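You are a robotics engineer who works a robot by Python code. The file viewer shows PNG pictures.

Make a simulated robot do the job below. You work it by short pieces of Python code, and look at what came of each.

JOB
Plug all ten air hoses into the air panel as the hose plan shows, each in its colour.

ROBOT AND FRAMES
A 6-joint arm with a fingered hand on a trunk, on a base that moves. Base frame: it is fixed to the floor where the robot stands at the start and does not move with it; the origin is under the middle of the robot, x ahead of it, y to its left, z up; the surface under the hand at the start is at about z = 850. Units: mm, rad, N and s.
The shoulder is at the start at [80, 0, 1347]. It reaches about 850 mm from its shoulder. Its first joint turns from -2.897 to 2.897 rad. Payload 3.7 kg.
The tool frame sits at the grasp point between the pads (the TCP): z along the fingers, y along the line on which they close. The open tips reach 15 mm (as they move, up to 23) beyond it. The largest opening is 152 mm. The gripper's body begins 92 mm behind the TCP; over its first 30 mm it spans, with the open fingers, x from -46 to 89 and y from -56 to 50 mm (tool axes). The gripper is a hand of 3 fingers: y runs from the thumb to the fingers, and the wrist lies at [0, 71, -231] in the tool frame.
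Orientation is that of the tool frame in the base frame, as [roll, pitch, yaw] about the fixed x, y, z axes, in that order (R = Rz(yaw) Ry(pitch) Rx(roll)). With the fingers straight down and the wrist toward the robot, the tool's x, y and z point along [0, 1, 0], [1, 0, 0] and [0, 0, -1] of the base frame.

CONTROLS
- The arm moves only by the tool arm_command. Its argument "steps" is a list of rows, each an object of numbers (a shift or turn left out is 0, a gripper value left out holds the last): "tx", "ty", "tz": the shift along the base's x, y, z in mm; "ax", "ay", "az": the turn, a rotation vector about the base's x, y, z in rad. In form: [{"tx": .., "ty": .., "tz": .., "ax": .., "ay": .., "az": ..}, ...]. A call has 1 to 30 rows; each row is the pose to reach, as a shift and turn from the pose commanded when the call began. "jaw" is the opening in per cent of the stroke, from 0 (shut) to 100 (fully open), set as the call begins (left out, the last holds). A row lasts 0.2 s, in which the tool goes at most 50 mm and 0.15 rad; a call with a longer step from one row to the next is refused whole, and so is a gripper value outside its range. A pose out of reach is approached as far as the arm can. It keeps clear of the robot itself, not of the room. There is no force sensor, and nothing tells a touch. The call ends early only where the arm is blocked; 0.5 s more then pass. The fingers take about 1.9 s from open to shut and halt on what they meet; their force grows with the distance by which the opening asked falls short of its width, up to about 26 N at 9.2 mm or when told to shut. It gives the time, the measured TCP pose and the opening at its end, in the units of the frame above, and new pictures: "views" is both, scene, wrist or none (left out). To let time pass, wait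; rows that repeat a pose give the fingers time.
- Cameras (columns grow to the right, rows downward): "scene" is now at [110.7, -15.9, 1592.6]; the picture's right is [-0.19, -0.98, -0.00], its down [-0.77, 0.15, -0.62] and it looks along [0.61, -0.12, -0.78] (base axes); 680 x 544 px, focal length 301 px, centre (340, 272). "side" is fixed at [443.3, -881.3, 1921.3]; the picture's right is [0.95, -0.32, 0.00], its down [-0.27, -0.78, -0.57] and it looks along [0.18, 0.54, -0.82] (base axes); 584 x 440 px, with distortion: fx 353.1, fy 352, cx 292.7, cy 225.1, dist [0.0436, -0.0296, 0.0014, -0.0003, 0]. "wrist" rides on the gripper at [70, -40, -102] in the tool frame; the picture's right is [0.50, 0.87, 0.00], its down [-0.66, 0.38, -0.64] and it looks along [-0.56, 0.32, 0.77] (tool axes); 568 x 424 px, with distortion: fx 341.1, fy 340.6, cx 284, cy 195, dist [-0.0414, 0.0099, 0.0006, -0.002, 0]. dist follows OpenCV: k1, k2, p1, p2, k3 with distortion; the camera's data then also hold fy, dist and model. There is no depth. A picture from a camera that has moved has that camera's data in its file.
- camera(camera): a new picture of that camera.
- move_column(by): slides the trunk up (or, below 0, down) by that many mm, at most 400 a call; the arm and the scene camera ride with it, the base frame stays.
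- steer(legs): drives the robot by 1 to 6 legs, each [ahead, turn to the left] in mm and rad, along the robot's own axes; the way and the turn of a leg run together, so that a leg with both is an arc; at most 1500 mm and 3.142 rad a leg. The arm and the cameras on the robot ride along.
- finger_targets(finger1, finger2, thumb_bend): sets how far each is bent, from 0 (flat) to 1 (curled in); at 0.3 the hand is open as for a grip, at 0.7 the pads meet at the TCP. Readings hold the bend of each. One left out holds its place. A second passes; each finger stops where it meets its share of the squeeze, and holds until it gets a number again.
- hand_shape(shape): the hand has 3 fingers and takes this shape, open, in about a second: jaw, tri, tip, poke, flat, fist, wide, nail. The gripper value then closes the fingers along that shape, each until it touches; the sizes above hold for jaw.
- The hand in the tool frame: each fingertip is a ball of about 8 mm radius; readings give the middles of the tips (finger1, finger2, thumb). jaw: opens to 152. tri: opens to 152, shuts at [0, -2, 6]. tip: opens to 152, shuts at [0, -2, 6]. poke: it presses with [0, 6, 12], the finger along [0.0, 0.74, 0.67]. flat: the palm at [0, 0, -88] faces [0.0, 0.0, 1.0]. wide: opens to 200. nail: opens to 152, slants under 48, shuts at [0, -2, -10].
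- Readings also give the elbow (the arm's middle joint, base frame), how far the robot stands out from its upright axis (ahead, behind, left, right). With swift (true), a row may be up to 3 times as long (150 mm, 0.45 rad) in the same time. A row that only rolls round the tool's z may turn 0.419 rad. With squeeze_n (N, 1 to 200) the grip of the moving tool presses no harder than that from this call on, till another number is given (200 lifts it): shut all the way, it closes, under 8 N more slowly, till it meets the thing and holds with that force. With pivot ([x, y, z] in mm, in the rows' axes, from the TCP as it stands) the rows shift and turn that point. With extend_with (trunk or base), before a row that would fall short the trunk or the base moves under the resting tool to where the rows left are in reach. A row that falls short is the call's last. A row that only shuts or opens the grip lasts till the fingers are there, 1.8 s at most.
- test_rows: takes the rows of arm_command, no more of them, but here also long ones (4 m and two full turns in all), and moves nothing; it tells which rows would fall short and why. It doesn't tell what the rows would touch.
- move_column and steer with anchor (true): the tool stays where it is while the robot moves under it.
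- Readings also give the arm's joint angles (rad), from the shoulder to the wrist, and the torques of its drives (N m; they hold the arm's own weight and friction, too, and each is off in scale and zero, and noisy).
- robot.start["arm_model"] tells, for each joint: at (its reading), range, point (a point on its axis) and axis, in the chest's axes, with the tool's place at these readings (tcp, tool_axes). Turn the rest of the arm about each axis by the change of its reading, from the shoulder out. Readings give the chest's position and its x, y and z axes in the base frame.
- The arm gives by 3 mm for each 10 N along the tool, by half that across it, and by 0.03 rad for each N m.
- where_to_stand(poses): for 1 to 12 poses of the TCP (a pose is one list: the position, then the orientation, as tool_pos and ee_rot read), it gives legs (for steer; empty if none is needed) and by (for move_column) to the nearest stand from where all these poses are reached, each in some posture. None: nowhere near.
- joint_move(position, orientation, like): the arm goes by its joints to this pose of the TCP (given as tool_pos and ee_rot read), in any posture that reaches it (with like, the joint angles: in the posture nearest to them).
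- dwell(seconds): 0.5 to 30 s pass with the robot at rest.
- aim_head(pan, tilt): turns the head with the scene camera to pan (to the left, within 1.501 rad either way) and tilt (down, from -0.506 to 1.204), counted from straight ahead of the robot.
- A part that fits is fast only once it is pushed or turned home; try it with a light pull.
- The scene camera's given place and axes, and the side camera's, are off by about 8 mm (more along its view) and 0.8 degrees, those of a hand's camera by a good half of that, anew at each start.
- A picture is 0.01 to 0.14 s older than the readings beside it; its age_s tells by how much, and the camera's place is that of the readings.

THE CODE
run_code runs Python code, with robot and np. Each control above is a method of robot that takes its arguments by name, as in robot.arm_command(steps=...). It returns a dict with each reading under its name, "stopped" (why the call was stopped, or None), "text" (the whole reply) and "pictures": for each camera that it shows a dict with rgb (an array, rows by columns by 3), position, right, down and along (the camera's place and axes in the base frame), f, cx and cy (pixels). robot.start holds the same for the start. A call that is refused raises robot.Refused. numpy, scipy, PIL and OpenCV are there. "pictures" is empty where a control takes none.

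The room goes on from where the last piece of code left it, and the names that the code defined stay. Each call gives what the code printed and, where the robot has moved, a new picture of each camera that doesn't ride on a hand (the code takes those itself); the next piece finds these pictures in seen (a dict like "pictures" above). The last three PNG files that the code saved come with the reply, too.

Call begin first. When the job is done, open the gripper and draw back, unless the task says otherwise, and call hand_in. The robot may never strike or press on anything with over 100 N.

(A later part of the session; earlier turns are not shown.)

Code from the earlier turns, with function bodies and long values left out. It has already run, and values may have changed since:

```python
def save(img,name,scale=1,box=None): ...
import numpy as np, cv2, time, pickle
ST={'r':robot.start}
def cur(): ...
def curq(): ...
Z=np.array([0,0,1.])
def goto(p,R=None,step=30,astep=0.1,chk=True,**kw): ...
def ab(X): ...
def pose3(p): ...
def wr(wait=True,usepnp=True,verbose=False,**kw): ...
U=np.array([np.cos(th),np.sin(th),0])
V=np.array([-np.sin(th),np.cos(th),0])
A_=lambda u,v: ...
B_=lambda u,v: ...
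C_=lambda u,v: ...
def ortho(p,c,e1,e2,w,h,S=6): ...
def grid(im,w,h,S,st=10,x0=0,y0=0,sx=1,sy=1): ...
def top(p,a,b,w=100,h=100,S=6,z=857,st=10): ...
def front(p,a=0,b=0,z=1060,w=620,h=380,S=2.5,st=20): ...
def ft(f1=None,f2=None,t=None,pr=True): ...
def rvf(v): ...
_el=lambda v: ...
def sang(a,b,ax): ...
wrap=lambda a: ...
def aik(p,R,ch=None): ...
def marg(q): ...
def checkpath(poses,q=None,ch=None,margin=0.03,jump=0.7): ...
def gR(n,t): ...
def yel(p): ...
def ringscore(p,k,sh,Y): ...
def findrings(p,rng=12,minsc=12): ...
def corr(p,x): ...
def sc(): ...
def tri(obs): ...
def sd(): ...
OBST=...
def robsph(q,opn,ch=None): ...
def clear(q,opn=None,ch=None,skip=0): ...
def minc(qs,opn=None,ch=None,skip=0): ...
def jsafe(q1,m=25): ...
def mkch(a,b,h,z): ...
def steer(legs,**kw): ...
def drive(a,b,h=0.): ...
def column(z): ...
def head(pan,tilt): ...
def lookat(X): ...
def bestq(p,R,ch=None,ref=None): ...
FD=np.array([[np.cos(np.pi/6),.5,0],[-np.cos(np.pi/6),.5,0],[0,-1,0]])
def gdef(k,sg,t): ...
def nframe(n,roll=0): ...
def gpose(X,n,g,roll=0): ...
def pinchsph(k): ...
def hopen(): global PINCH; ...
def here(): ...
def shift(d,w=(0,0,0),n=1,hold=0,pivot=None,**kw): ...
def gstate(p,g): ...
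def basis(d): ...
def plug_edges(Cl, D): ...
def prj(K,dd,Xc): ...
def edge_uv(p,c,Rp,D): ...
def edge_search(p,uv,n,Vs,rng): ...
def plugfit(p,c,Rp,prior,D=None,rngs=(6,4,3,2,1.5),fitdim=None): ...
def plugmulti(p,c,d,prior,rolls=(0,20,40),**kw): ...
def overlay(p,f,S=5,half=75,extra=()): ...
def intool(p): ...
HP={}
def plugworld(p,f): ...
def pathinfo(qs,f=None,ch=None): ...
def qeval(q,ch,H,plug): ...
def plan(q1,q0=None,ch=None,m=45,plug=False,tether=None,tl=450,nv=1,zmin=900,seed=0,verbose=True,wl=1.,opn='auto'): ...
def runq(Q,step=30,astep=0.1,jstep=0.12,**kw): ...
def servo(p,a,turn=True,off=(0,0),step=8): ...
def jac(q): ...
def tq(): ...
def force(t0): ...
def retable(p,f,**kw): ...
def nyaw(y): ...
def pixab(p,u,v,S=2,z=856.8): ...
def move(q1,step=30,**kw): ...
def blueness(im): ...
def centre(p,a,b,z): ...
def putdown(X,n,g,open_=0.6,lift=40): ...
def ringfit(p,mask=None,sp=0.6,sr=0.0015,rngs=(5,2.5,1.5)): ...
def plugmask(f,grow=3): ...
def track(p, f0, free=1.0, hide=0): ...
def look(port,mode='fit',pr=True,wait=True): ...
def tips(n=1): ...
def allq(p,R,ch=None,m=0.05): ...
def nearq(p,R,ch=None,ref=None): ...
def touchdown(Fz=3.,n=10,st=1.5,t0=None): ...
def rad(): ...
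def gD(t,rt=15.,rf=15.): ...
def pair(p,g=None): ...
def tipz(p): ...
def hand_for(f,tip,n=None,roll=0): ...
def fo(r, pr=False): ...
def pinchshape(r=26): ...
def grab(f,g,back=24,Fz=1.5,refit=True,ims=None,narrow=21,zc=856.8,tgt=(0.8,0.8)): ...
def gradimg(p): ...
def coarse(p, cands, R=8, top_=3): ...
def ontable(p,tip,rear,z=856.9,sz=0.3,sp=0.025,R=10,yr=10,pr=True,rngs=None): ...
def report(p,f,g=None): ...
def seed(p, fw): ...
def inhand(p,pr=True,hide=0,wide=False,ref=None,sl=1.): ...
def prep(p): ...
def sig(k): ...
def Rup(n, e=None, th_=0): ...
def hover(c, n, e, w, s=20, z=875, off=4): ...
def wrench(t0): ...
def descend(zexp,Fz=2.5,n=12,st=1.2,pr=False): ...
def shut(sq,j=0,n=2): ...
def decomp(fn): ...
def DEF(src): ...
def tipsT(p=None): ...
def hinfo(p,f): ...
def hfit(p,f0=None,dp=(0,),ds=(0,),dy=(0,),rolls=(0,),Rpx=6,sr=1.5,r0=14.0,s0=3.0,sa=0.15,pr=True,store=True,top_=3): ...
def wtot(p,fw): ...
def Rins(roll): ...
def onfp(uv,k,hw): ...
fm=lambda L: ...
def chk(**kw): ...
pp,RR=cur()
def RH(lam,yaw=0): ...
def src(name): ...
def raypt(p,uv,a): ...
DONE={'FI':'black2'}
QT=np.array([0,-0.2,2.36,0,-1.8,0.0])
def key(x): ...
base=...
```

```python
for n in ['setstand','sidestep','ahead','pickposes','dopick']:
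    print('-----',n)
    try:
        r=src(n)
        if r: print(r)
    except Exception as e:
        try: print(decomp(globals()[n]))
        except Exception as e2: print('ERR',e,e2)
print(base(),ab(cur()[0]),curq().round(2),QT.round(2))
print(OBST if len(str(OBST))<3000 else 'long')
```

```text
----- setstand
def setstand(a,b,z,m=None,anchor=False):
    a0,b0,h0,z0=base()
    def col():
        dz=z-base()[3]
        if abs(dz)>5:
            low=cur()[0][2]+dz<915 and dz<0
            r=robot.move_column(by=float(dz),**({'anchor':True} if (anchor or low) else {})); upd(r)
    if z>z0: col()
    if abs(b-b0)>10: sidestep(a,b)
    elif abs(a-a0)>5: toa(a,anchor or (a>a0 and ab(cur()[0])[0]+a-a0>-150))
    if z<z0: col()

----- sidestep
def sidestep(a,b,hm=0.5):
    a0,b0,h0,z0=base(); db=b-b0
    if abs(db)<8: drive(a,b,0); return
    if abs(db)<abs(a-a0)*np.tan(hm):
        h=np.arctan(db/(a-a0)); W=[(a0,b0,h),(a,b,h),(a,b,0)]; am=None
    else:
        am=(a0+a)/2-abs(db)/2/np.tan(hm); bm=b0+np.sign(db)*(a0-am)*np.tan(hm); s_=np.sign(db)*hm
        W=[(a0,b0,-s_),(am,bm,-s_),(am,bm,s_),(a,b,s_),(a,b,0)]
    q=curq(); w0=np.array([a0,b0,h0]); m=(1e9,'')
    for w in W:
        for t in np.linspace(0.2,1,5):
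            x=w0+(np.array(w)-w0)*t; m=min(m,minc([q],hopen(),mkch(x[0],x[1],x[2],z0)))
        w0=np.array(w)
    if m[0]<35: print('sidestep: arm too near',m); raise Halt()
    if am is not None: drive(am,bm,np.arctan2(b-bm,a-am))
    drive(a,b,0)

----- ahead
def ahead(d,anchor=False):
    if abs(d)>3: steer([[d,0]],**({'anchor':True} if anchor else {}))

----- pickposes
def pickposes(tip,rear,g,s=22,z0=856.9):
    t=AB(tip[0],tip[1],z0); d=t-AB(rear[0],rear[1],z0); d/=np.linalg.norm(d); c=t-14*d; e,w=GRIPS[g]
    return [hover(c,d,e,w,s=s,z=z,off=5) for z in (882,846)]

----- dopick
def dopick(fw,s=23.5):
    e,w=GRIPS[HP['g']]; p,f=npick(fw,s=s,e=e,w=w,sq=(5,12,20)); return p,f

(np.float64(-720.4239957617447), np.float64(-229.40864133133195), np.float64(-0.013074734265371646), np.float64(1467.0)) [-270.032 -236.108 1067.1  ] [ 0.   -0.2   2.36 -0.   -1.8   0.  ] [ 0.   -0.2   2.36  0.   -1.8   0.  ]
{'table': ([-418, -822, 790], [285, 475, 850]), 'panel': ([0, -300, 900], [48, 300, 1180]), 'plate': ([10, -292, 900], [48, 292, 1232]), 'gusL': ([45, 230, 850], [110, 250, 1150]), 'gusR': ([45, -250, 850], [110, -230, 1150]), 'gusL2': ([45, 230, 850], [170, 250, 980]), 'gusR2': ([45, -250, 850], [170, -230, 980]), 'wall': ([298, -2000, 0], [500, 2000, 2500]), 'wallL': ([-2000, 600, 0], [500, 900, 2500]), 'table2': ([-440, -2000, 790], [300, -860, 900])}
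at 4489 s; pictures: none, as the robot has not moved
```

```python
setstand(-720,-820,1467)
print(base(),ab(cur()[0]))
p=sc()
save(top(p,60,-600,620,460,2.0,z=855,st=50),'s.png',1)
save(top(sd(),60,-600,620,460,2.0,z=855,st=50),'t.png',1)
```

```text
base [-1261.999  -521.399    -0.513  1467.4  ]
base [-722.027 -827.604   -0.013 1466.8  ]
(np.float64(-722.0271295898428), np.float64(-827.6039271385081), np.float64(-0.01256484117682577), np.float64(1466.8)) [-271.832 -834.34  1068.   ]
at 4502 s; pictures: scene, side, s.png, t.png
```

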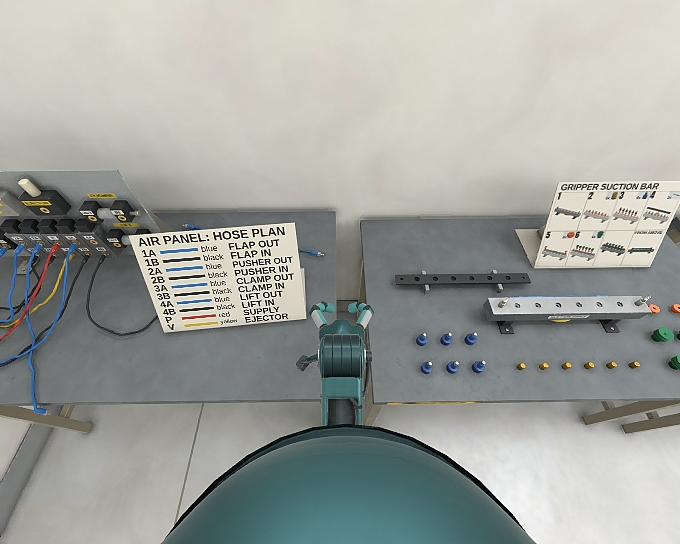

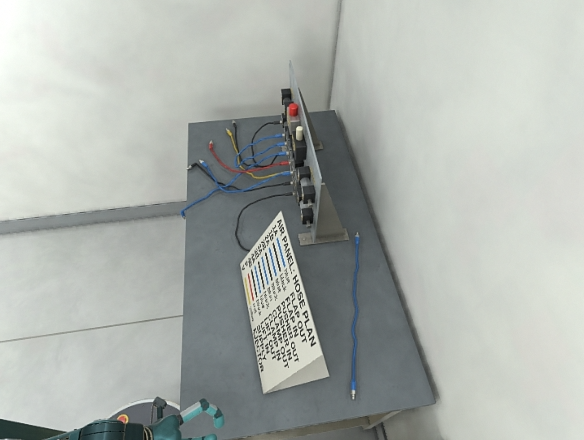

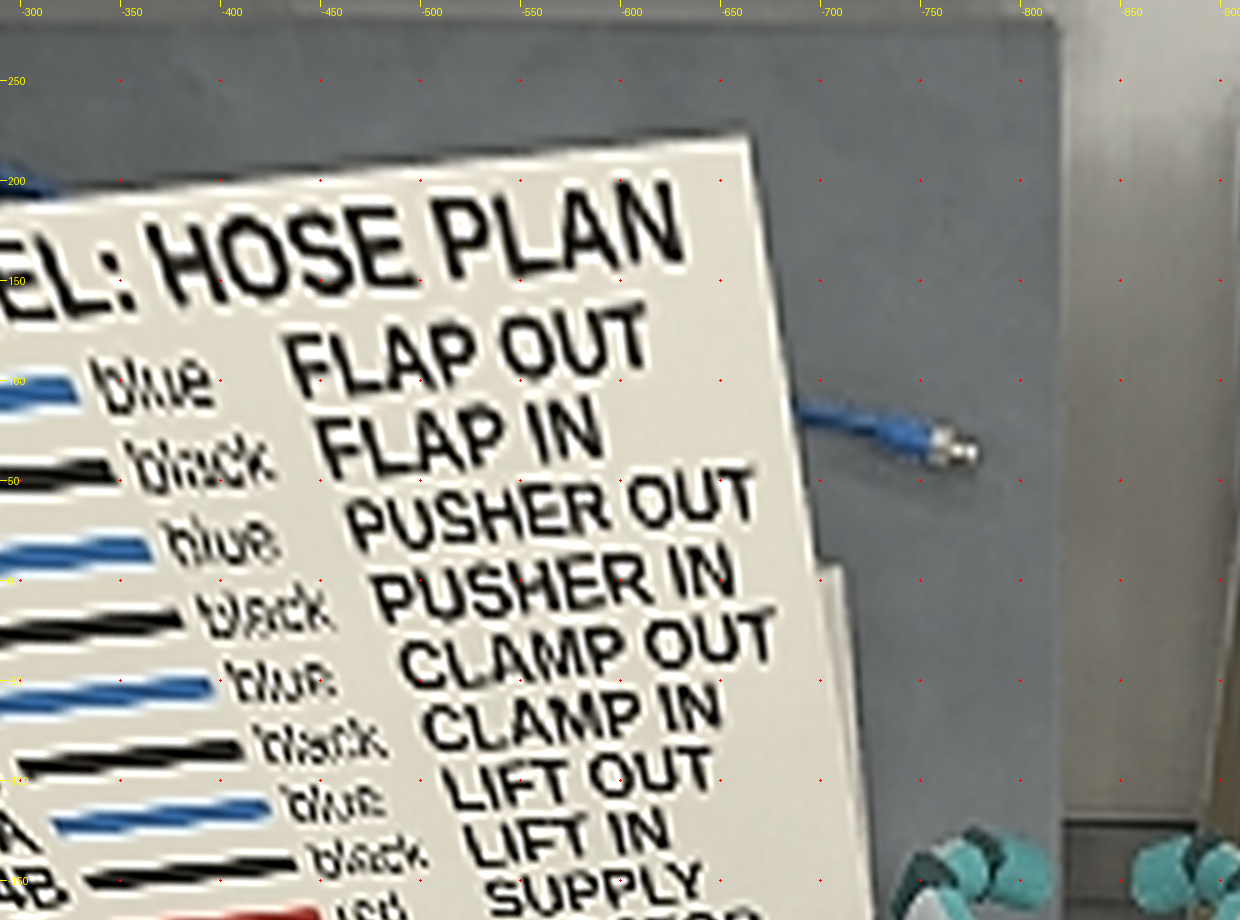

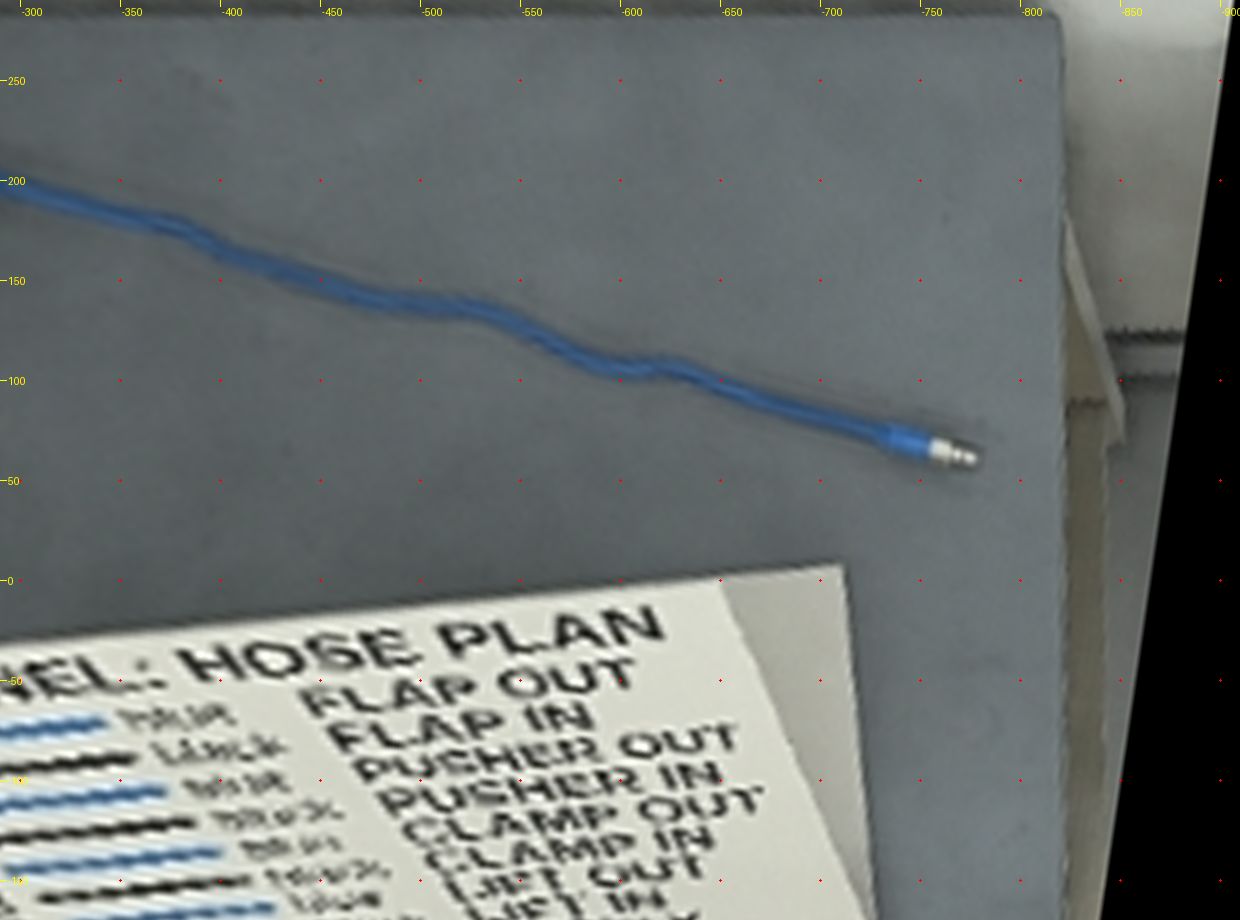

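```python
tip=(62,-778); rear=(72,-731)
picksearch(tip,rear,As=(-450,-470,-500),Bs=(-827,-800,-860),Zs=(1467,1420,1390,1360),gs='B',top_=10)
print(clear(curq(),24,mkch(-450,-827,0,1467)))
```

```text
(40.0, 'B', -450, -827, 0, 1420, 0.24, 'card', 30)
(40.0, 'B', -450, -860, 0, 1420, 0.27, 'card', 30)
(40.0, 'B', -470, -860, 0, 1390, 0.24, 'card', 30)
(40.0, 'B', -500, -860, 0, 1360, 0.21, 'card', 30)
(39.9, 'B', -450, -800, 0, 1420, 0.2, 'card', 30)
(39.9, 'B', -450, -860, 0, 1390, 0.2, 'card', 30)
(38.9, 'B', -470, -827, 0, 1390, 0.19, 'card', 30)
(37.8, 'B', -500, -827, 0, 1360, 0.18, 'card', 30)
(37.6, 'B', -470, -800, 0, 1420, 0.18, 'card', 30)
(37.3, 'B', -470, -827, 0, 1420, 0.17, 'card', 30)
{'table': np.float64(187.67806711280704), 'panel': np.float64(450.9202121201951), 'plate': np.float64(461.15161977256304), 'gusL': np.float64(979.7129632947077), 'gusR': np.float64(511.21274044295376), 'gusL2': np.float64(985.2840753301249), 'gusR2': np.float64(521.6244443724559), 'wall': np.float64(278.6595008370332), 'wallL': np.float64(1337.1239930943466), 'table2': np.float64(141.1426610465119), 'card': np.float64(45.413930361220224)}
at 4502 s; pictures: none, as the robot has not moved
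```

```python
shift(130*Z-30*V,n=5)
print(sweepok(curq(),[(-722,-827,1467),(-458,-827,1467),(-458,-827,1420)]))
assert sweepok(curq(),[(-722,-827,1467),(-458,-827,1467),(-458,-827,1420)],m=50)
toa(-458,False); print(base())
column(1420)
p,fw=gohover(tip,rear,'B')
save(p['rgb'],'b.png',1.3)
```

```text
!! None [('out of reach, approached as far as the arm can', 'row 3 (row 3: joint 5 at its end (1 is at the shoulder); short by 29.0 mm and 0.017 rad)')]
t 4502.9 pos [323.7, -789.6, 1116.9] rot [2.074, 0.0, 1.371] open 36.1 q [ 0.059 -0.11   2.492  0.023 -2.012 -0.045] chestz 1467.1 stop None
Traceback (most recent call last):
  File "code548", line 1, in <module>
    shift(130*Z-30*V,n=5)
    ~~~~~^^^^^^^^^^^^^^^^
  File "code32", line 8, in shift
    if bad(r): brief();raise Halt()
                       ^^^^^^^^^^^^
Halt
at 4503 s; pictures: scene, side
```

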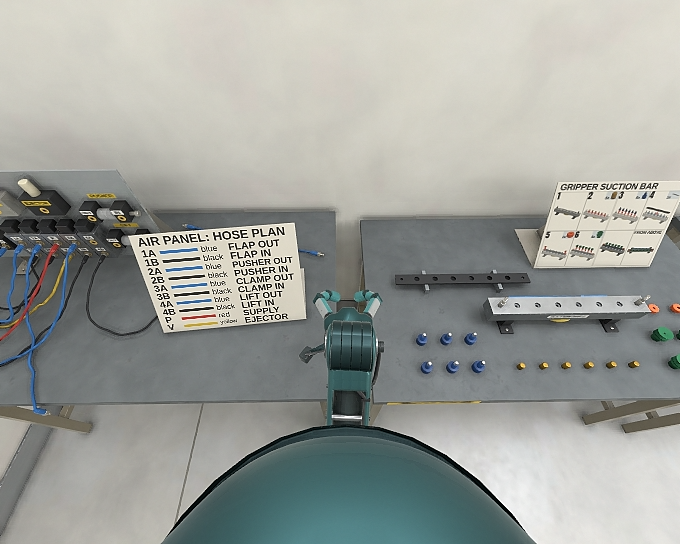

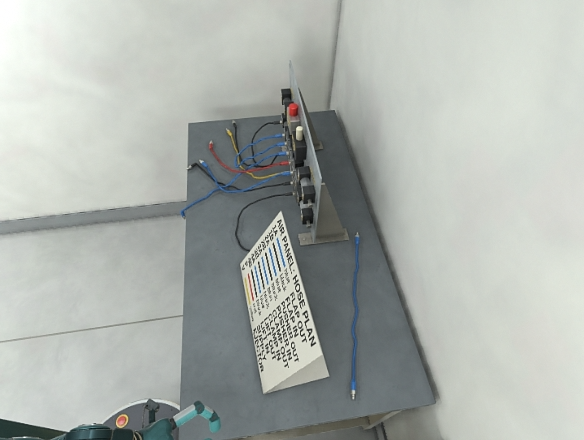

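```python
q=curq(); q[4]=-1.85; q[0]=0.08
move(q,zmin=1000)
ok=sweepok(curq(),[(-722,-827,1467),(-458,-827,1467),(-458,-827,1420)],m=50)
assert ok
toa(-458,False); print(base())
column(1420)
p,fw=gohover(tip,rear,'B')
save(p['rgb'],'b.png',1.3)
```

```text
plan ok True min clr 181 len 41 zmax 1142 
sweep (52, 'card', array([-458., -827., 1420.]))
!! stopped in leg 1: the robot was blocked (the scanner: something stands in the base's way); the commanded pose is now the measured one []
Traceback (most recent call last):
  File "code549", line 5, in <module>
    toa(-458,False); print(base())
    ~~~^^^^^^^^^^^^
Halt
at 4518 s; pictures: scene, side
```

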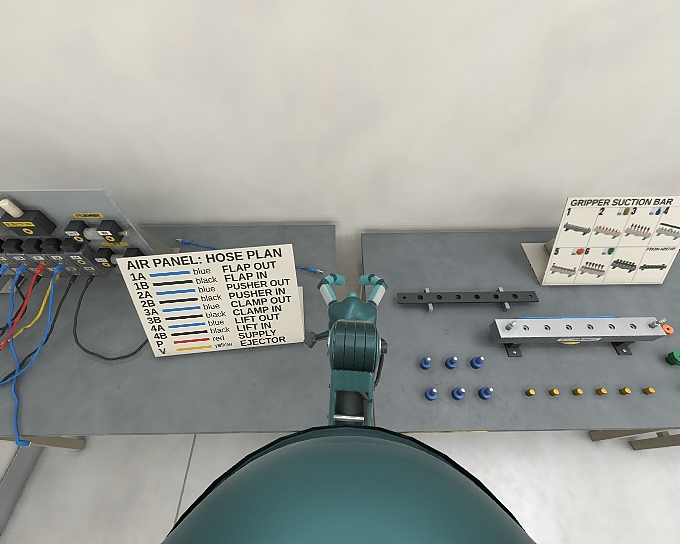

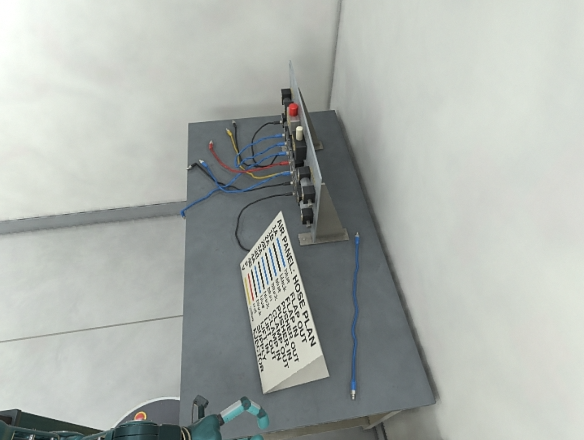

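```python
print(base())
a0=base()[0]
picksearch(tip,rear,As=(round(a0),round(a0)-20),Bs=(-827,-900,-750),Zs=(1380,1340,1300,1260,1220,1180),gs='B',top_=8)
print()
picksearch(tip,rear,As=(-450,-480),Bs=(-500,-470),Zs=(1467,1420,1380,1340,1300),gs='B',top_=5)
print()
picksearch(tip,rear,As=(-560,),Bs=(-560,),Zs=(1467,1420,1380,1340,1300),gs='B',top_=5)
```

```text
(np.float64(-650.098809507601), np.float64(-828.6319204004283), np.float64(-0.013074734265371646), np.float64(1467.8))
none

none

none
at 4518 s; pictures: none, as the robot has not moved
```

```python
def pk(tp,yaw,a0,b0,Zs=(1380,1340,1300,1260,1220),h=0):
    rr=(tp[0]-47*np.cos(np.radians(yaw)),tp[1]-47*np.sin(np.radians(yaw)))
    ps=pickposes(tp,rr,'B',26); best=None
    for z0 in Zs:
        ch=mkch(a0,b0,h,z0); qs=[bestq(X,R,ch) for X,R in ps]
        if any(q is None for q in qs): continue
        c=clear(qs[1],24,ch); c.pop('table'); k=min(c,key=c.get); m=min(qm(q) for q in qs)
        o=(round(float(min(m,0.2)*100+min(c[k],20)),1),z0,round(float(m),2),k,round(float(c[k])))
        if best is None or o>best: best=o
    return best
for a in (40,0,-40,-80,-150):
    print(a,[(y,pk((a,-800),y,-650,-828)) for y in (-105,-130,-155,-180)])
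for n in ['hosestand','hoseat','hosegrab','hosepath','hosedrop','hosehover']:
    print('-----',n); src(n)
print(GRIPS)
```

```text
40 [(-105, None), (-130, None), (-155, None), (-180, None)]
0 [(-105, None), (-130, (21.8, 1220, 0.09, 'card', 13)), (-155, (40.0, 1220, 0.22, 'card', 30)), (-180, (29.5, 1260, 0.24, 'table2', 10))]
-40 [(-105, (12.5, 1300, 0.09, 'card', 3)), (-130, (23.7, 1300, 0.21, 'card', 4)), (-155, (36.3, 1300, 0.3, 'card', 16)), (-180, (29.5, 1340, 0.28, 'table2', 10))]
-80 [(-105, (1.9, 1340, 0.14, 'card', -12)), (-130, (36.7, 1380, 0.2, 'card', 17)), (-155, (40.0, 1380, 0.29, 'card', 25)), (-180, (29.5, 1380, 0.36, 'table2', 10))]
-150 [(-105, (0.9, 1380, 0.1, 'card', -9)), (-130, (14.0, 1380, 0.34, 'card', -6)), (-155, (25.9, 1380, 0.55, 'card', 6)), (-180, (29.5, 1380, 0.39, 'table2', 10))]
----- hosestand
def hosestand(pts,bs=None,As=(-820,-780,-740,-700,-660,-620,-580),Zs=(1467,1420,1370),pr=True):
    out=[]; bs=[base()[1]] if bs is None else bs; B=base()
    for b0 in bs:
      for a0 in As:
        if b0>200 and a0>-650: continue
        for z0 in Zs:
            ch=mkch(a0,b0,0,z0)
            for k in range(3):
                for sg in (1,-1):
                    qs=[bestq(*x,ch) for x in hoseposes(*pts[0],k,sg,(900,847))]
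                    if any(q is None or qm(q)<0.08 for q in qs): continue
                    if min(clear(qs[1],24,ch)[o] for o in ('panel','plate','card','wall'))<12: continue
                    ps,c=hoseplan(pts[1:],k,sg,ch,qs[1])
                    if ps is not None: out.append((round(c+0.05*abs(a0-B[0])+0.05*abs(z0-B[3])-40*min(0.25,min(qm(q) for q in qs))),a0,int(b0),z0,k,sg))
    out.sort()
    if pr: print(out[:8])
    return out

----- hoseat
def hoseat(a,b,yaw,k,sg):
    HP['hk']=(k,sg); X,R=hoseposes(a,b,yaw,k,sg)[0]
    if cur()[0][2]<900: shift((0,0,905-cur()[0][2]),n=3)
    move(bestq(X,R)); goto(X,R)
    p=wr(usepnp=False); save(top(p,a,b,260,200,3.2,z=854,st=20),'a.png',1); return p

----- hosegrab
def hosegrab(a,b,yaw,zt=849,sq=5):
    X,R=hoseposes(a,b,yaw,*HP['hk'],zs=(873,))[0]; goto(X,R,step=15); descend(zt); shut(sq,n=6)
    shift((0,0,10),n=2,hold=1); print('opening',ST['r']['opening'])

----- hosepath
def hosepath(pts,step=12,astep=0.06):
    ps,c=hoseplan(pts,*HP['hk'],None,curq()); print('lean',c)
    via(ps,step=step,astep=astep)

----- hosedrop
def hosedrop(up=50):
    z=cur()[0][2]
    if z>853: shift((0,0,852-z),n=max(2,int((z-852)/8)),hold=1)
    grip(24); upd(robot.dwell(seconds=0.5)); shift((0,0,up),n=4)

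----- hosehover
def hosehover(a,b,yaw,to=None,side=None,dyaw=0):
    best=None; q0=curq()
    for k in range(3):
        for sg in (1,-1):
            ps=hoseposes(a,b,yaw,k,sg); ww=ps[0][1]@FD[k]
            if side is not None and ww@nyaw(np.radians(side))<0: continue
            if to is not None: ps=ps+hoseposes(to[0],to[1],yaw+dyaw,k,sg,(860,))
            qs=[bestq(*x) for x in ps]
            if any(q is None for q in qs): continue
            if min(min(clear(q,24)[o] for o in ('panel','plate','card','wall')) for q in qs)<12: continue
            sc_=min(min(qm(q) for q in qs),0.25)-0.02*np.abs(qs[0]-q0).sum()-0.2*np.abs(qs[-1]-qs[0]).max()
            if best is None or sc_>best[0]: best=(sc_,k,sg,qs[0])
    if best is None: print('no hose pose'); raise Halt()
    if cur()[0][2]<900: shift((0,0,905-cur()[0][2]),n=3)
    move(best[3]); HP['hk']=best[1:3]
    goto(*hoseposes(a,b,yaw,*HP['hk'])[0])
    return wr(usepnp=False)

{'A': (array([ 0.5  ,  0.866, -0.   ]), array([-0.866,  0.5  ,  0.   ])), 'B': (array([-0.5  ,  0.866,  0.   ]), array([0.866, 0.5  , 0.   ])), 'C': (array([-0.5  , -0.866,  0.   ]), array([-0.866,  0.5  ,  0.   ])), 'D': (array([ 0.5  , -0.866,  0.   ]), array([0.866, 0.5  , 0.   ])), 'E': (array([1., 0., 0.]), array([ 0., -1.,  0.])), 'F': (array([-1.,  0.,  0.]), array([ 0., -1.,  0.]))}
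at 4518 s; pictures: none, as the robot has not moved
```

```python
pts=[(75,-718,-102),(60,-745,-125,862),(35,-768,-150,862),(15,-778,-165,856)]
o=hosestand(pts,As=(-650,),Zs=(1340,1300,1260,1220,1180,1140))
print(len(o))
```

```text
[]
0
at 4518 s; pictures: none, as the robot has not moved
```

```python
src('hoseposes'); src('hoseplan')
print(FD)
def hg(a,b,yaw,a0,b0,h=0,Zs=(1380,1340,1300,1260,1220,1180,1140)):
    out=[]
    for z0 in Zs:
        ch=mkch(a0,b0,h,z0)
        for k in range(3):
            for sg in (1,-1):
                qs=[bestq(*x,ch) for x in hoseposes(a,b,yaw,k,sg,(880,847))]
                if any(q is None for q in qs): continue
                c=clear(qs[1],24,ch); c.pop('table'); kk=min(c,key=c.get)
                out.append((round(float(min(qm(q) for q in qs)),2),z0,k,sg,kk,round(float(c[kk]))))
    out.sort(reverse=True); return out[:6]
print(hg(70,-740,-102,-650,-828))
print(hg(70,-740,-102,-620,-660))
print(hg(70,-740,-102,-595,-600))
print(hg(70,-740,-102,-535,-550))
print(hg(70,-740,-102,-450,-500))
print(hg(165,-400,-105,-450,-480))
```

```text
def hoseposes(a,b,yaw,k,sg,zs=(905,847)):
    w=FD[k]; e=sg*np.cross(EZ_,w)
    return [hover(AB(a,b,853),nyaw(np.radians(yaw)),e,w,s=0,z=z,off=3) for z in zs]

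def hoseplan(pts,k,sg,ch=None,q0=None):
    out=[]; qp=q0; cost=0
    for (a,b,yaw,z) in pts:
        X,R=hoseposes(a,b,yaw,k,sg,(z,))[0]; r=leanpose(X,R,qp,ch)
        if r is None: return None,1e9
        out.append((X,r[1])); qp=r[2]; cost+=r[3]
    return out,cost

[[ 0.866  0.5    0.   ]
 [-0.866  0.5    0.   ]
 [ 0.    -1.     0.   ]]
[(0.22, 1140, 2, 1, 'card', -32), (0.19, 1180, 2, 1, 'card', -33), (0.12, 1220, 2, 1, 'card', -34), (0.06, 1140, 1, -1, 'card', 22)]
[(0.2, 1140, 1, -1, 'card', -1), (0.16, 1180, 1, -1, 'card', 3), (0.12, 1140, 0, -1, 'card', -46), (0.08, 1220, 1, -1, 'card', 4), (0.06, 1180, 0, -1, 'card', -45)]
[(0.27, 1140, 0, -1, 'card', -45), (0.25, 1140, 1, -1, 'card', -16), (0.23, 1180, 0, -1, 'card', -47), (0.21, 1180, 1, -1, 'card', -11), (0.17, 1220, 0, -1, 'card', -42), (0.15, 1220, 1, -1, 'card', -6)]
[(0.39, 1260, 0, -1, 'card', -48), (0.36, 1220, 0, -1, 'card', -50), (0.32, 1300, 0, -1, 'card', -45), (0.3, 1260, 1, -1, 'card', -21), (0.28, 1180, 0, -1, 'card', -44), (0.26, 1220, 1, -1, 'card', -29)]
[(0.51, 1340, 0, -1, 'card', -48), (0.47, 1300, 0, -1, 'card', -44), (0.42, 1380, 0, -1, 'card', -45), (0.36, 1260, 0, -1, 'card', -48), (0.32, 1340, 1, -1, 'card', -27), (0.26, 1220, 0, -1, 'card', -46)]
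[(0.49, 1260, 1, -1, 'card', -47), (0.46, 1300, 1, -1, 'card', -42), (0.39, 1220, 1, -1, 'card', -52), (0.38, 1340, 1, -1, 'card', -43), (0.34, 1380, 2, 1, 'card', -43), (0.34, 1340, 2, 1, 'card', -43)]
at 4518 s; pictures: none, as the robot has not moved
```

```python
r=ST['r']; print({k:r[k] for k in r if 'stand' in k or 'out' in k or 'elbow' in k})
for g in ((68,-748),(65,-762)):
    print(g,hg(*g,-102,-650,-828,Zs=(1220,1180,1140,1100)))
ch=mkch(-650,-828,0,1160)
for (a,b,y,z) in [(67,-752,-102,905),(67,-752,-102,848),(50,-775,-120,862),(15,-790,-150,862),(0,-792,-165,856)]:
    X,R=hoseposes(a,b,y,1,-1,(z,))[0]; q=bestq(X,R,ch)
    if q is None: print(a,b,'none'); continue
    c=clear(q,24,ch); print(a,b,y,z,q.round(2),round(qm(q),2),{k:round(c[k]) for k in ('table','card','table2')},round(selfclr(q,24,ch)))
```

```text
{'elbow': [30.2, -721.5, 1126.1], 'stands out': [485.0, 268.0, 304.0, 304.0]}
(68, -748) [(0.21, 1180, 2, 1, 'card', -28), (0.2, 1140, 2, 1, 'card', -26), (0.19, 1100, 2, 1, 'card', -24), (0.15, 1220, 2, 1, 'card', -28), (0.12, 1100, 1, -1, 'card', 26), (0.09, 1140, 1, -1, 'card', 26)]
(65, -762) [(0.2, 1180, 2, 1, 'card', -16), (0.19, 1220, 2, 1, 'card', -16), (0.18, 1140, 2, 1, 'card', -15), (0.16, 1100, 2, 1, 'card', -15), (0.15, 1100, 1, -1, 'card', 36), (0.12, 1140, 1, -1, 'card', 36)]
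67 -752 -102 905 [-0.04  1.24  0.66  0.49 -1.4   2.38] 0.13 {'table': 40, 'card': 34, 'table2': 68} 419
67 -752 -102 848 [-0.04  1.18  0.57  0.5  -1.27  2.31] 0.07 {'table': -17, 'card': 29, 'table2': 54} 414
50 -775 -120 862 [-0.03  1.02  0.99  0.32 -1.38  2.69] 0.31 {'table': -3, 'card': 33, 'table2': 28} 395
15 -790 none
0 -792 -165 856 [-0.1   0.83  1.39 -0.23 -1.56 -2.85] 0.15 {'table': -9, 'card': 9, 'table2': 20} 359
at 4518 s; pictures: none, as the robot has not moved
```

```python
X,R=pickposes(tip,rear,'A',24)[0]; X=X+25*Z
for z0 in (1180,1160,1140,1120):
    ch=mkch(-650,-828,0,z0); qs=[bestq(*x,ch) for x in pickposes(tip,rear,'A',25.5)]
    print(z0,[None if q is None else (round(qm(q),2),round(clear(q,24,ch)['card'])) for q in qs])
zt=1130
B=base(); q1=bestq(X,R,mkch(B[0],B[1],B[2],zt)); print(q1.round(2))
assert sweepok(q1,[(B[0],B[1],1467),(B[0],B[1],zt)],m=22)
move(q1,zmin=1080)
column(1250)
print(ab(cur()[0]),base())
```

```text
1180 [(np.float64(0.02), 28), None]
1160 [(np.float64(0.05), 28), None]
1140 [(np.float64(0.06), 28), (np.float64(0.03), 24)]
1120 [(np.float64(0.07), 28), (np.float64(0.05), 24)]
[-0.07  1.33  0.57  0.48 -1.39  2.4 ]
sweep (24, 'card', array([-650., -829., 1130.]))
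plan ok True min clr 63 len 306 zmax 1242 
[  75.576 -742.471 1027.3  ] (np.float64(-650.9463616342889), np.float64(-828.9947638825893), np.float64(-0.013074734265371646), np.float64(1250.8))
at 4526 s; pictures: scene, side
```

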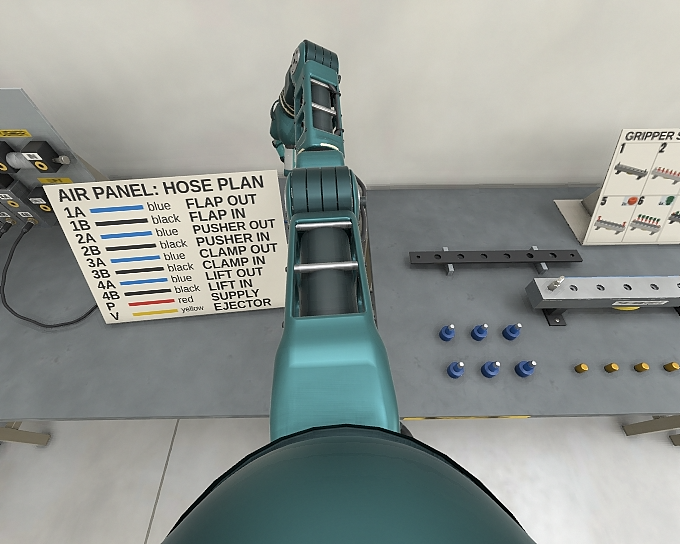

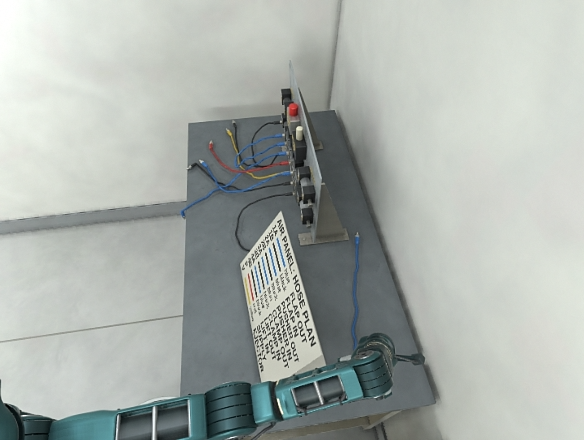

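```python
slowcol(1128,st=45)
print(ab(cur()[0]),base())
X,R=pickposes(tip,rear,'A',22)[0]; goto(X,R,step=10,hold=1)
p=wr(usepnp=False); fw=ontable(p,tip,rear); HP['g']='A'
save(p['rgb'],'b.png',1.3)
```

```text
[  75.717 -742.139  907.5  ] (np.float64(-649.5150363787429), np.float64(-829.0309303426893), np.float64(-0.013074734265371646), np.float64(1131.0))
table plug c [  62.2 -767.   857.3] yaw -108.5 pitch -4.2 score 0.67 n 35 [0.0, 0.97, 0.76, 0.76]
at 4531 s; pictures: scene, side, b.png
```

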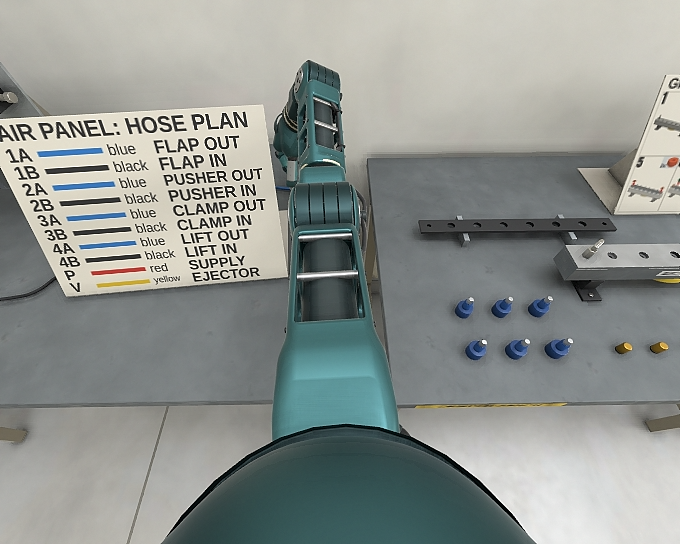

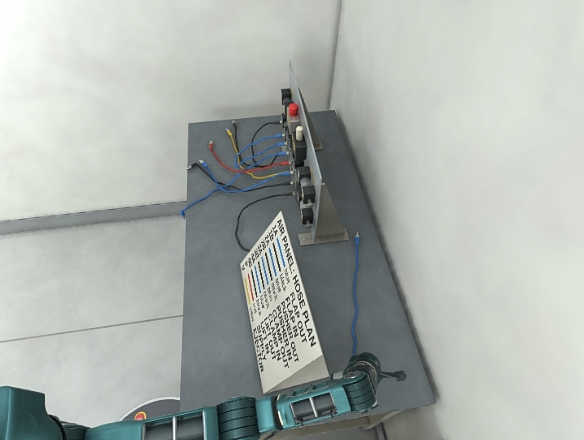

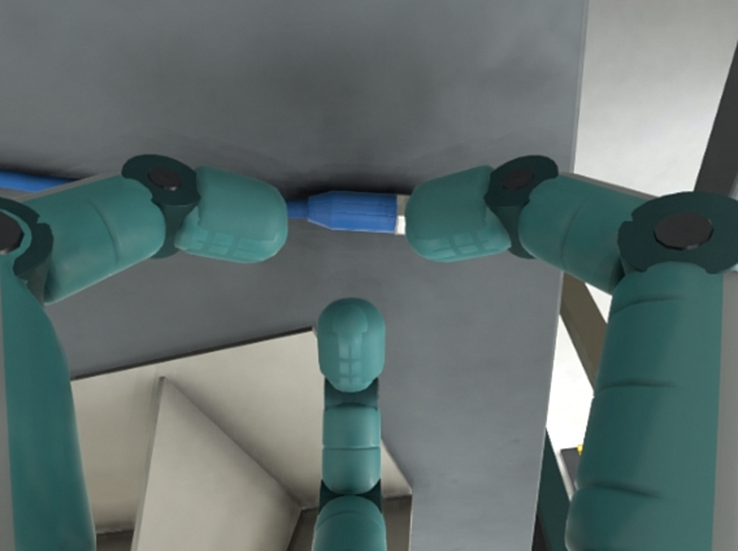

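```python
print(decomp(npick))
p,f=dopick(fw,s=22); HP['f']=f
save(p['rgb'],'b.png',1.3); print(ab(cur()[0]),ST['r']['opening'])
```

```text
e HP 'e' []= w HP 'w' []=
nyaw fw 'yaw' [] c1 =>n hover fw 'c' [] n e w s zt 24 + off ('s', 'z', 'off') c7 =>('X', 'R')
goto X R 15 ('step',) c3
descend zt c1 =>('t0', 'zc')
cur c0 0 [] 2 [] zt 2.5 + bool(>) ?
grip 18 c1 upd robot .dwell 0.5 ('seconds',) c1 c1
range 5 c1 =>i
force t0 c1 =>F
F 2 [] -3.5 bool(<) ? cur c0 0 [] 2 [] zt bool(<) ?
shift (0, 0, -1.3) 1 ('hold',) c2 zc 1.3 -= =>zc
print 'second touch' zc np .round F 1 c2 c3
print 'tcp z' cur c0 0 [] 2 [] c2
shut sq 0 [] 4 ('n',) c2
wr False ('usepnp',) c1 =>p wtot p fw c2 =>f
dict (-4, 0, 4) (-2, 0, 2) (-8, -4, 0, 4, 8) (0, 15, 30, 45) 12.5 2.5 ('dp', 'ds', 'dy', 'rolls', 'r0', 'sr') c6 =>kw
dbg ? hfit p f L2 kw c1 =>f dbg .append p 'rgb' [] 100 300 150 400 L2 [] c1
shift (0, 0, 8) 2 1 ('n', 'hold') c3
sq 1 None =>s_
shut s_ 4 ('n',) c2
dbg ? wr False ('usepnp',) c1 =>p hfit p f L2 kw c1 =>f dbg .append p 'rgb' [] 100 300 150 400 L2 [] c1
dbg ? wr False ('usepnp',) c1 =>p hfit p f L2 kw c1 =>f
p f L2 ret
None
touch at cmd z 844.9 [ 0.3  0.2 -4. ]
tcp z 847.7
opening 18.2 [[16.2, 8.6, -10.3], [-16.0, 8.3, -10.6], [0.5, -15.1, -10.1]]
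opening 11.5 [[10.5, 6.0, -10.8], [-13.7, 7.8, -10.0], [0.1, -11.7, -10.9]]
opening 8.2 [[8.0, 3.6, -11.0], [-15.6, 7.2, -10.0], [0.2, -11.3, -11.0]]
hand: pivot -0.1 side 7.5 s 25.5 out 0.9 offw 3.8 | tips s [18.1 23.8 34.8] r [12.1 11.1 10.6] score 0.74 n 36 [0.83, 0.88, 0.24, 0.98]
[  73.207 -747.189  853.9  ] 8.1
at 4543 s; pictures: scene, side, b.png
```

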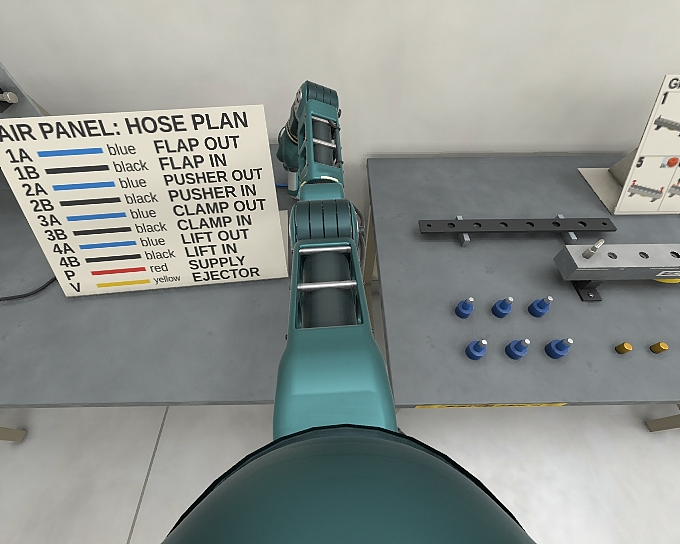

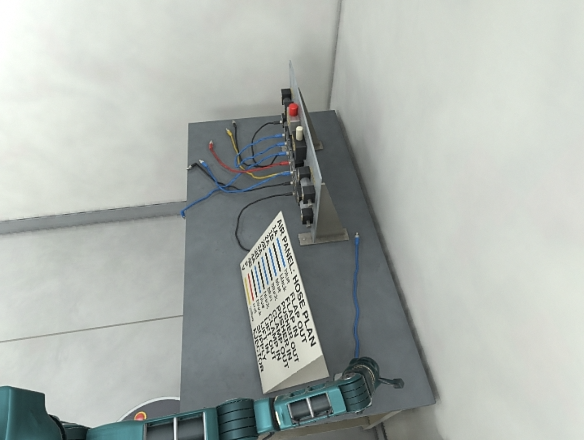

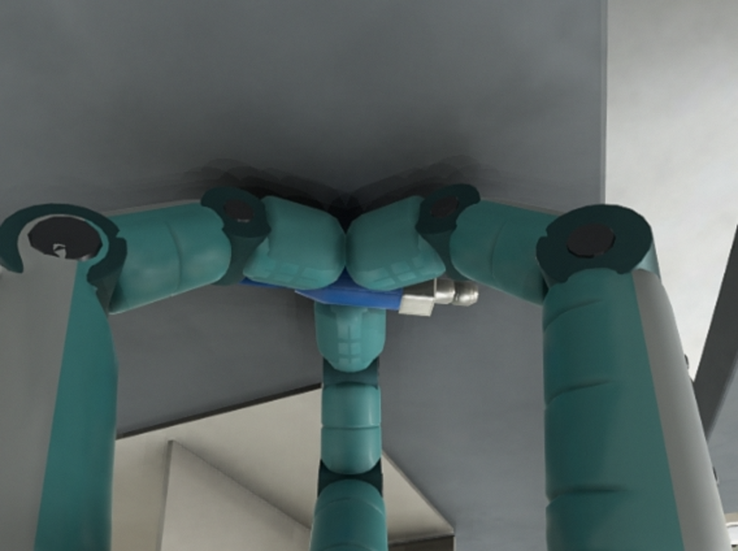

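```python
src('plugplan')
slowcol(1400,st=40)
p,f=hchk(); save(p['rgb'],'b.png',1.0)
print(ab(cur()[0]),base(),curq().round(2))
```

```text
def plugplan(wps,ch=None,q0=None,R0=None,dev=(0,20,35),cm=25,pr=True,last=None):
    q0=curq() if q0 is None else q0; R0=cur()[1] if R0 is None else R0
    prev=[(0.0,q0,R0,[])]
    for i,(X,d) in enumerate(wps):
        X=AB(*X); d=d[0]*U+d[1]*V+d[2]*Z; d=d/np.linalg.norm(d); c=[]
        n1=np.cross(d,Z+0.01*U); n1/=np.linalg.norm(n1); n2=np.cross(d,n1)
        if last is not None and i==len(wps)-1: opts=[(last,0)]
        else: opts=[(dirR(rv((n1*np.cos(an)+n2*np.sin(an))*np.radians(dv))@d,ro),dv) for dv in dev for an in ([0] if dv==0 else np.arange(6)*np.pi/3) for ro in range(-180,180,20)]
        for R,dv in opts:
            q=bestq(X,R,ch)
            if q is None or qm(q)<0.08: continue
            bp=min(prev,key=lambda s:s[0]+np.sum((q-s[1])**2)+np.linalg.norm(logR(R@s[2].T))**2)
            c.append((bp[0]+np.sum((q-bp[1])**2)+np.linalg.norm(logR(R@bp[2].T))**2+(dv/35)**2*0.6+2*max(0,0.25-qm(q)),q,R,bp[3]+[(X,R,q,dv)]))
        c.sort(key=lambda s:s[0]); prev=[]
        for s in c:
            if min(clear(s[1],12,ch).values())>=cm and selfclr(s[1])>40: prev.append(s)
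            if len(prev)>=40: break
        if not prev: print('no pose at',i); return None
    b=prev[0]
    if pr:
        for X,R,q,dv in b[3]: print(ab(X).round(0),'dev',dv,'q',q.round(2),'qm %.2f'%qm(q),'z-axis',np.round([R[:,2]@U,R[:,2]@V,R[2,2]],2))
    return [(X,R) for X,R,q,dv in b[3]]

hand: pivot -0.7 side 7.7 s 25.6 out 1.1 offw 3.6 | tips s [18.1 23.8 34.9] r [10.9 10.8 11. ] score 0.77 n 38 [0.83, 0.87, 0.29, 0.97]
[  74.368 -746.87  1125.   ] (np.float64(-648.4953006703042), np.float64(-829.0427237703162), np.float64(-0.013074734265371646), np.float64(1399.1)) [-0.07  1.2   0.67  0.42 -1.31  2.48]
at 4551 s; pictures: scene, side, b.png
```

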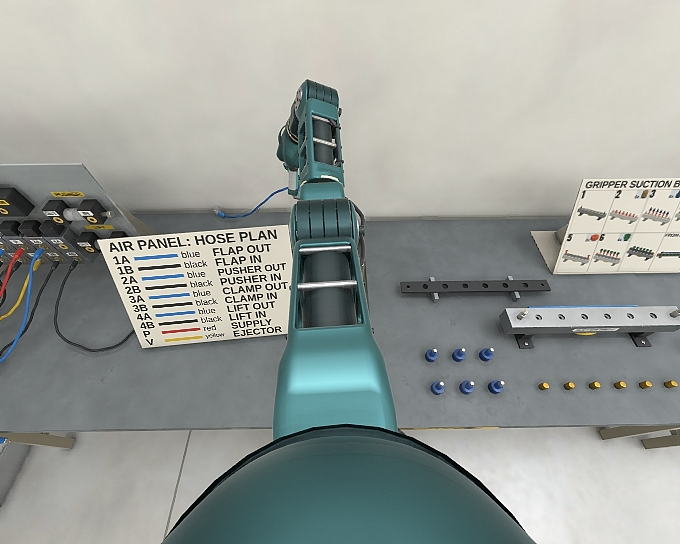

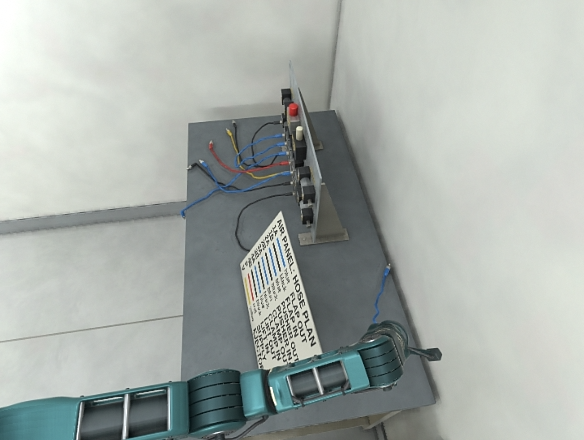

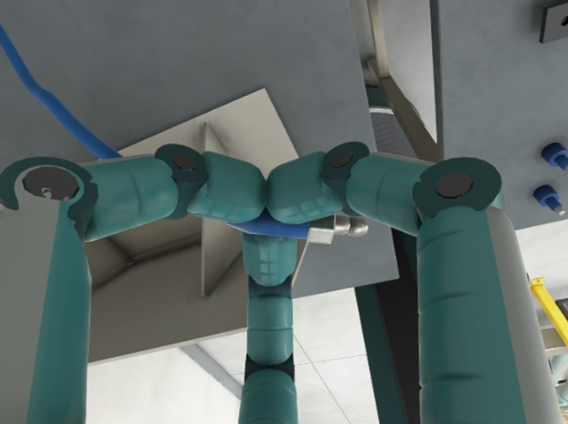

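```python
src('dirR')
slowcol(1467,st=35)
wps=[((74,-765,1260),(-0.1,-0.8,0.6)),((74,-790,1360),(-0.05,-0.45,0.9)),((70,-810,1450),(0,-0.1,1))]
ps=plugplan(wps)
```

```text
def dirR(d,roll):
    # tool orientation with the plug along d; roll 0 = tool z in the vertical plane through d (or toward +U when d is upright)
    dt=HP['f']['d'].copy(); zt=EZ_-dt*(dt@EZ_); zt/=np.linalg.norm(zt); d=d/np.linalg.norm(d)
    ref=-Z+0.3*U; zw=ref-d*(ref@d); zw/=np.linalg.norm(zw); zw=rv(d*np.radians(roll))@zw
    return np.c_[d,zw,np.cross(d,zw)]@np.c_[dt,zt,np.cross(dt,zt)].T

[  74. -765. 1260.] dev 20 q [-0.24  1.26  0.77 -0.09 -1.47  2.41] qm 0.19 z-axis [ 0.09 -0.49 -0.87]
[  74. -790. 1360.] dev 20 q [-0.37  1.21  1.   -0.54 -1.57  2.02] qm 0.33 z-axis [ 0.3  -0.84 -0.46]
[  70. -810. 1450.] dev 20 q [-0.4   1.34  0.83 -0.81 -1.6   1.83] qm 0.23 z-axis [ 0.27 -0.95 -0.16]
at 4554 s; pictures: scene, side
```

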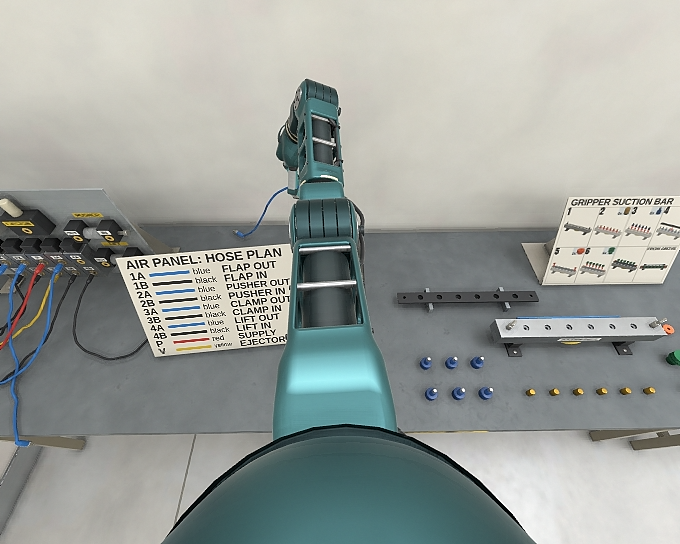

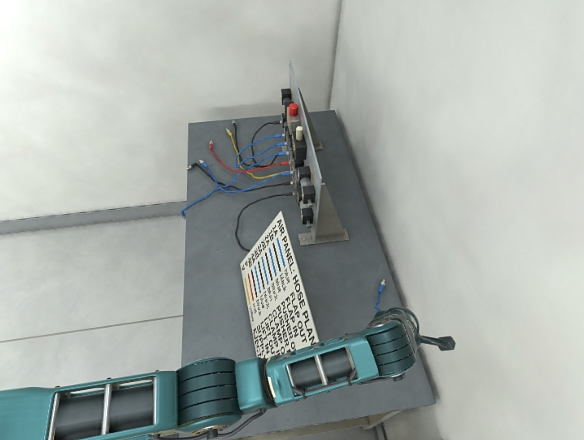

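```python
wps.append(((60,-815,1465),(0,0,1)))
pp(wps,dev=(0,15),step=16)
robot.dwell(seconds=1.5)
p,f=hchk(); save(p['rgb'],'b.png',1.0)
```

```text
[  74. -765. 1260.] dev 15 q [-0.18  1.14  1.06  0.18 -1.62  2.1 ] qm 0.37 z-axis [ 0.26 -0.38 -0.89]
[  74. -790. 1360.] dev 15 q [-0.3   1.27  1.02 -0.25 -1.76  1.83] qm 0.25 z-axis [ 0.34 -0.71 -0.61]
[  70. -810. 1450.] dev 15 q [-0.36  1.45  0.76 -0.58 -1.78  1.65] qm 0.18 z-axis [ 0.31 -0.89 -0.34]
[  60. -815. 1465.] dev 15 q [-0.39  1.37  0.88 -0.75 -1.76  1.62] qm 0.25 z-axis [ 0.29 -0.94 -0.19]
clr (np.float64(129.91528693781112), 'card')
hand: pivot 2.5 side 9.9 s 25.4 out 3.0 offw 5.2 | tips s [19.5 22.2 34.4] r [14.1  9.2 11.9] score 0.75 n 42 [0.73, 0.85, 0.59, 0.58]
at 4562 s; pictures: scene, side, b.png
```

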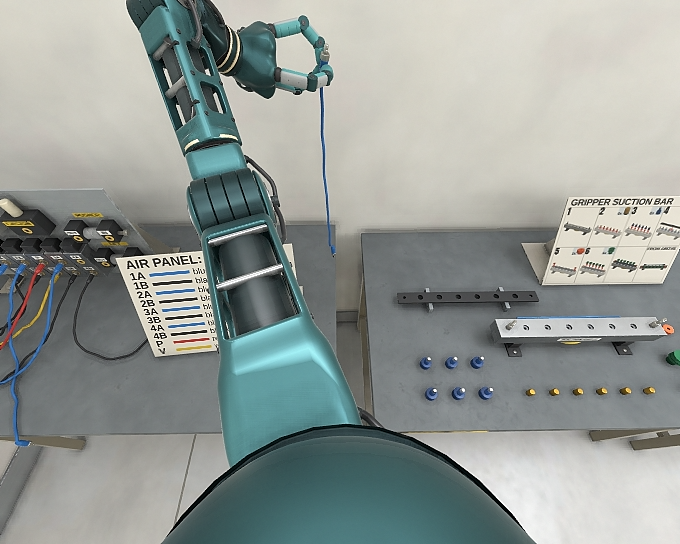

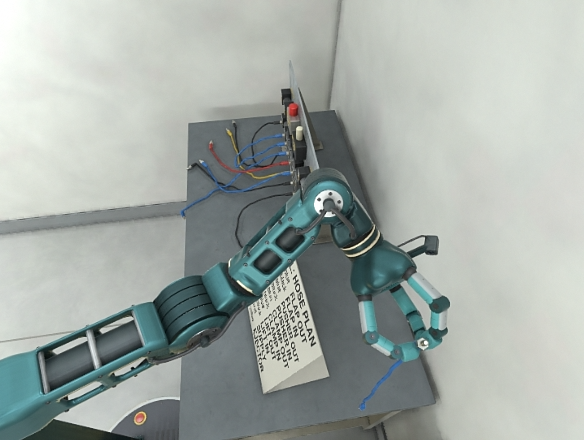

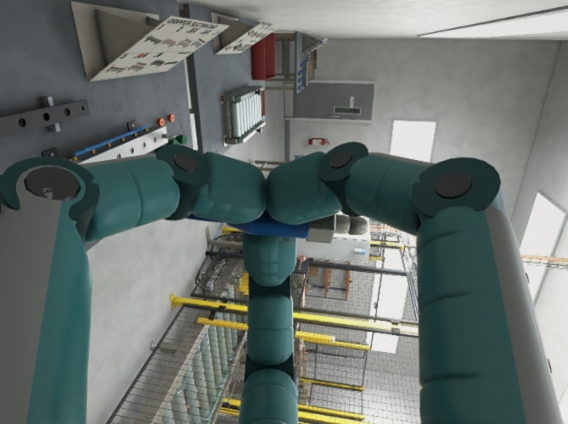

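```python
shift(22*V,n=4,hold=1)
steer([[-100,0],[-80,0],[-70,0]])
print(base(),ab(cur()[0]))
wps=[((-310,-780,1455),(0,0,1)),((-315,-620,1450),(0,0,1)),((-315,-450,1450),(0,0,1)),((-310,-290,1440),(0,0,1))]
ps=plugplan(wps,dev=(0,15))
```

```text
(np.float64(-910.8319429140781), np.float64(-825.1457844248562), np.float64(-0.013074734265371646), np.float64(1464.8)) [-203.666 -789.372 1471.2  ]
[-310. -780. 1455.] dev 15 q [-0.56  1.05  1.32 -1.2  -1.89  1.51] qm 0.12 z-axis [ 0.16 -0.98  0.09]
[-315. -620. 1450.] dev 15 q [-0.83  1.06  1.19 -1.2  -1.78  1.54] qm 0.23 z-axis [ 0.47 -0.87  0.17]
[-315. -450. 1450.] dev 15 q [-1.02  1.19  1.02 -0.9  -1.6   1.55] qm 0.34 z-axis [ 0.83 -0.56  0.02]
[-310. -290. 1440.] dev 0 q [-1.07  1.3   0.75 -0.64 -1.31  1.14] qm 0.18 z-axis [1.   0.   0.04]
at 4569 s; pictures: scene, side
```

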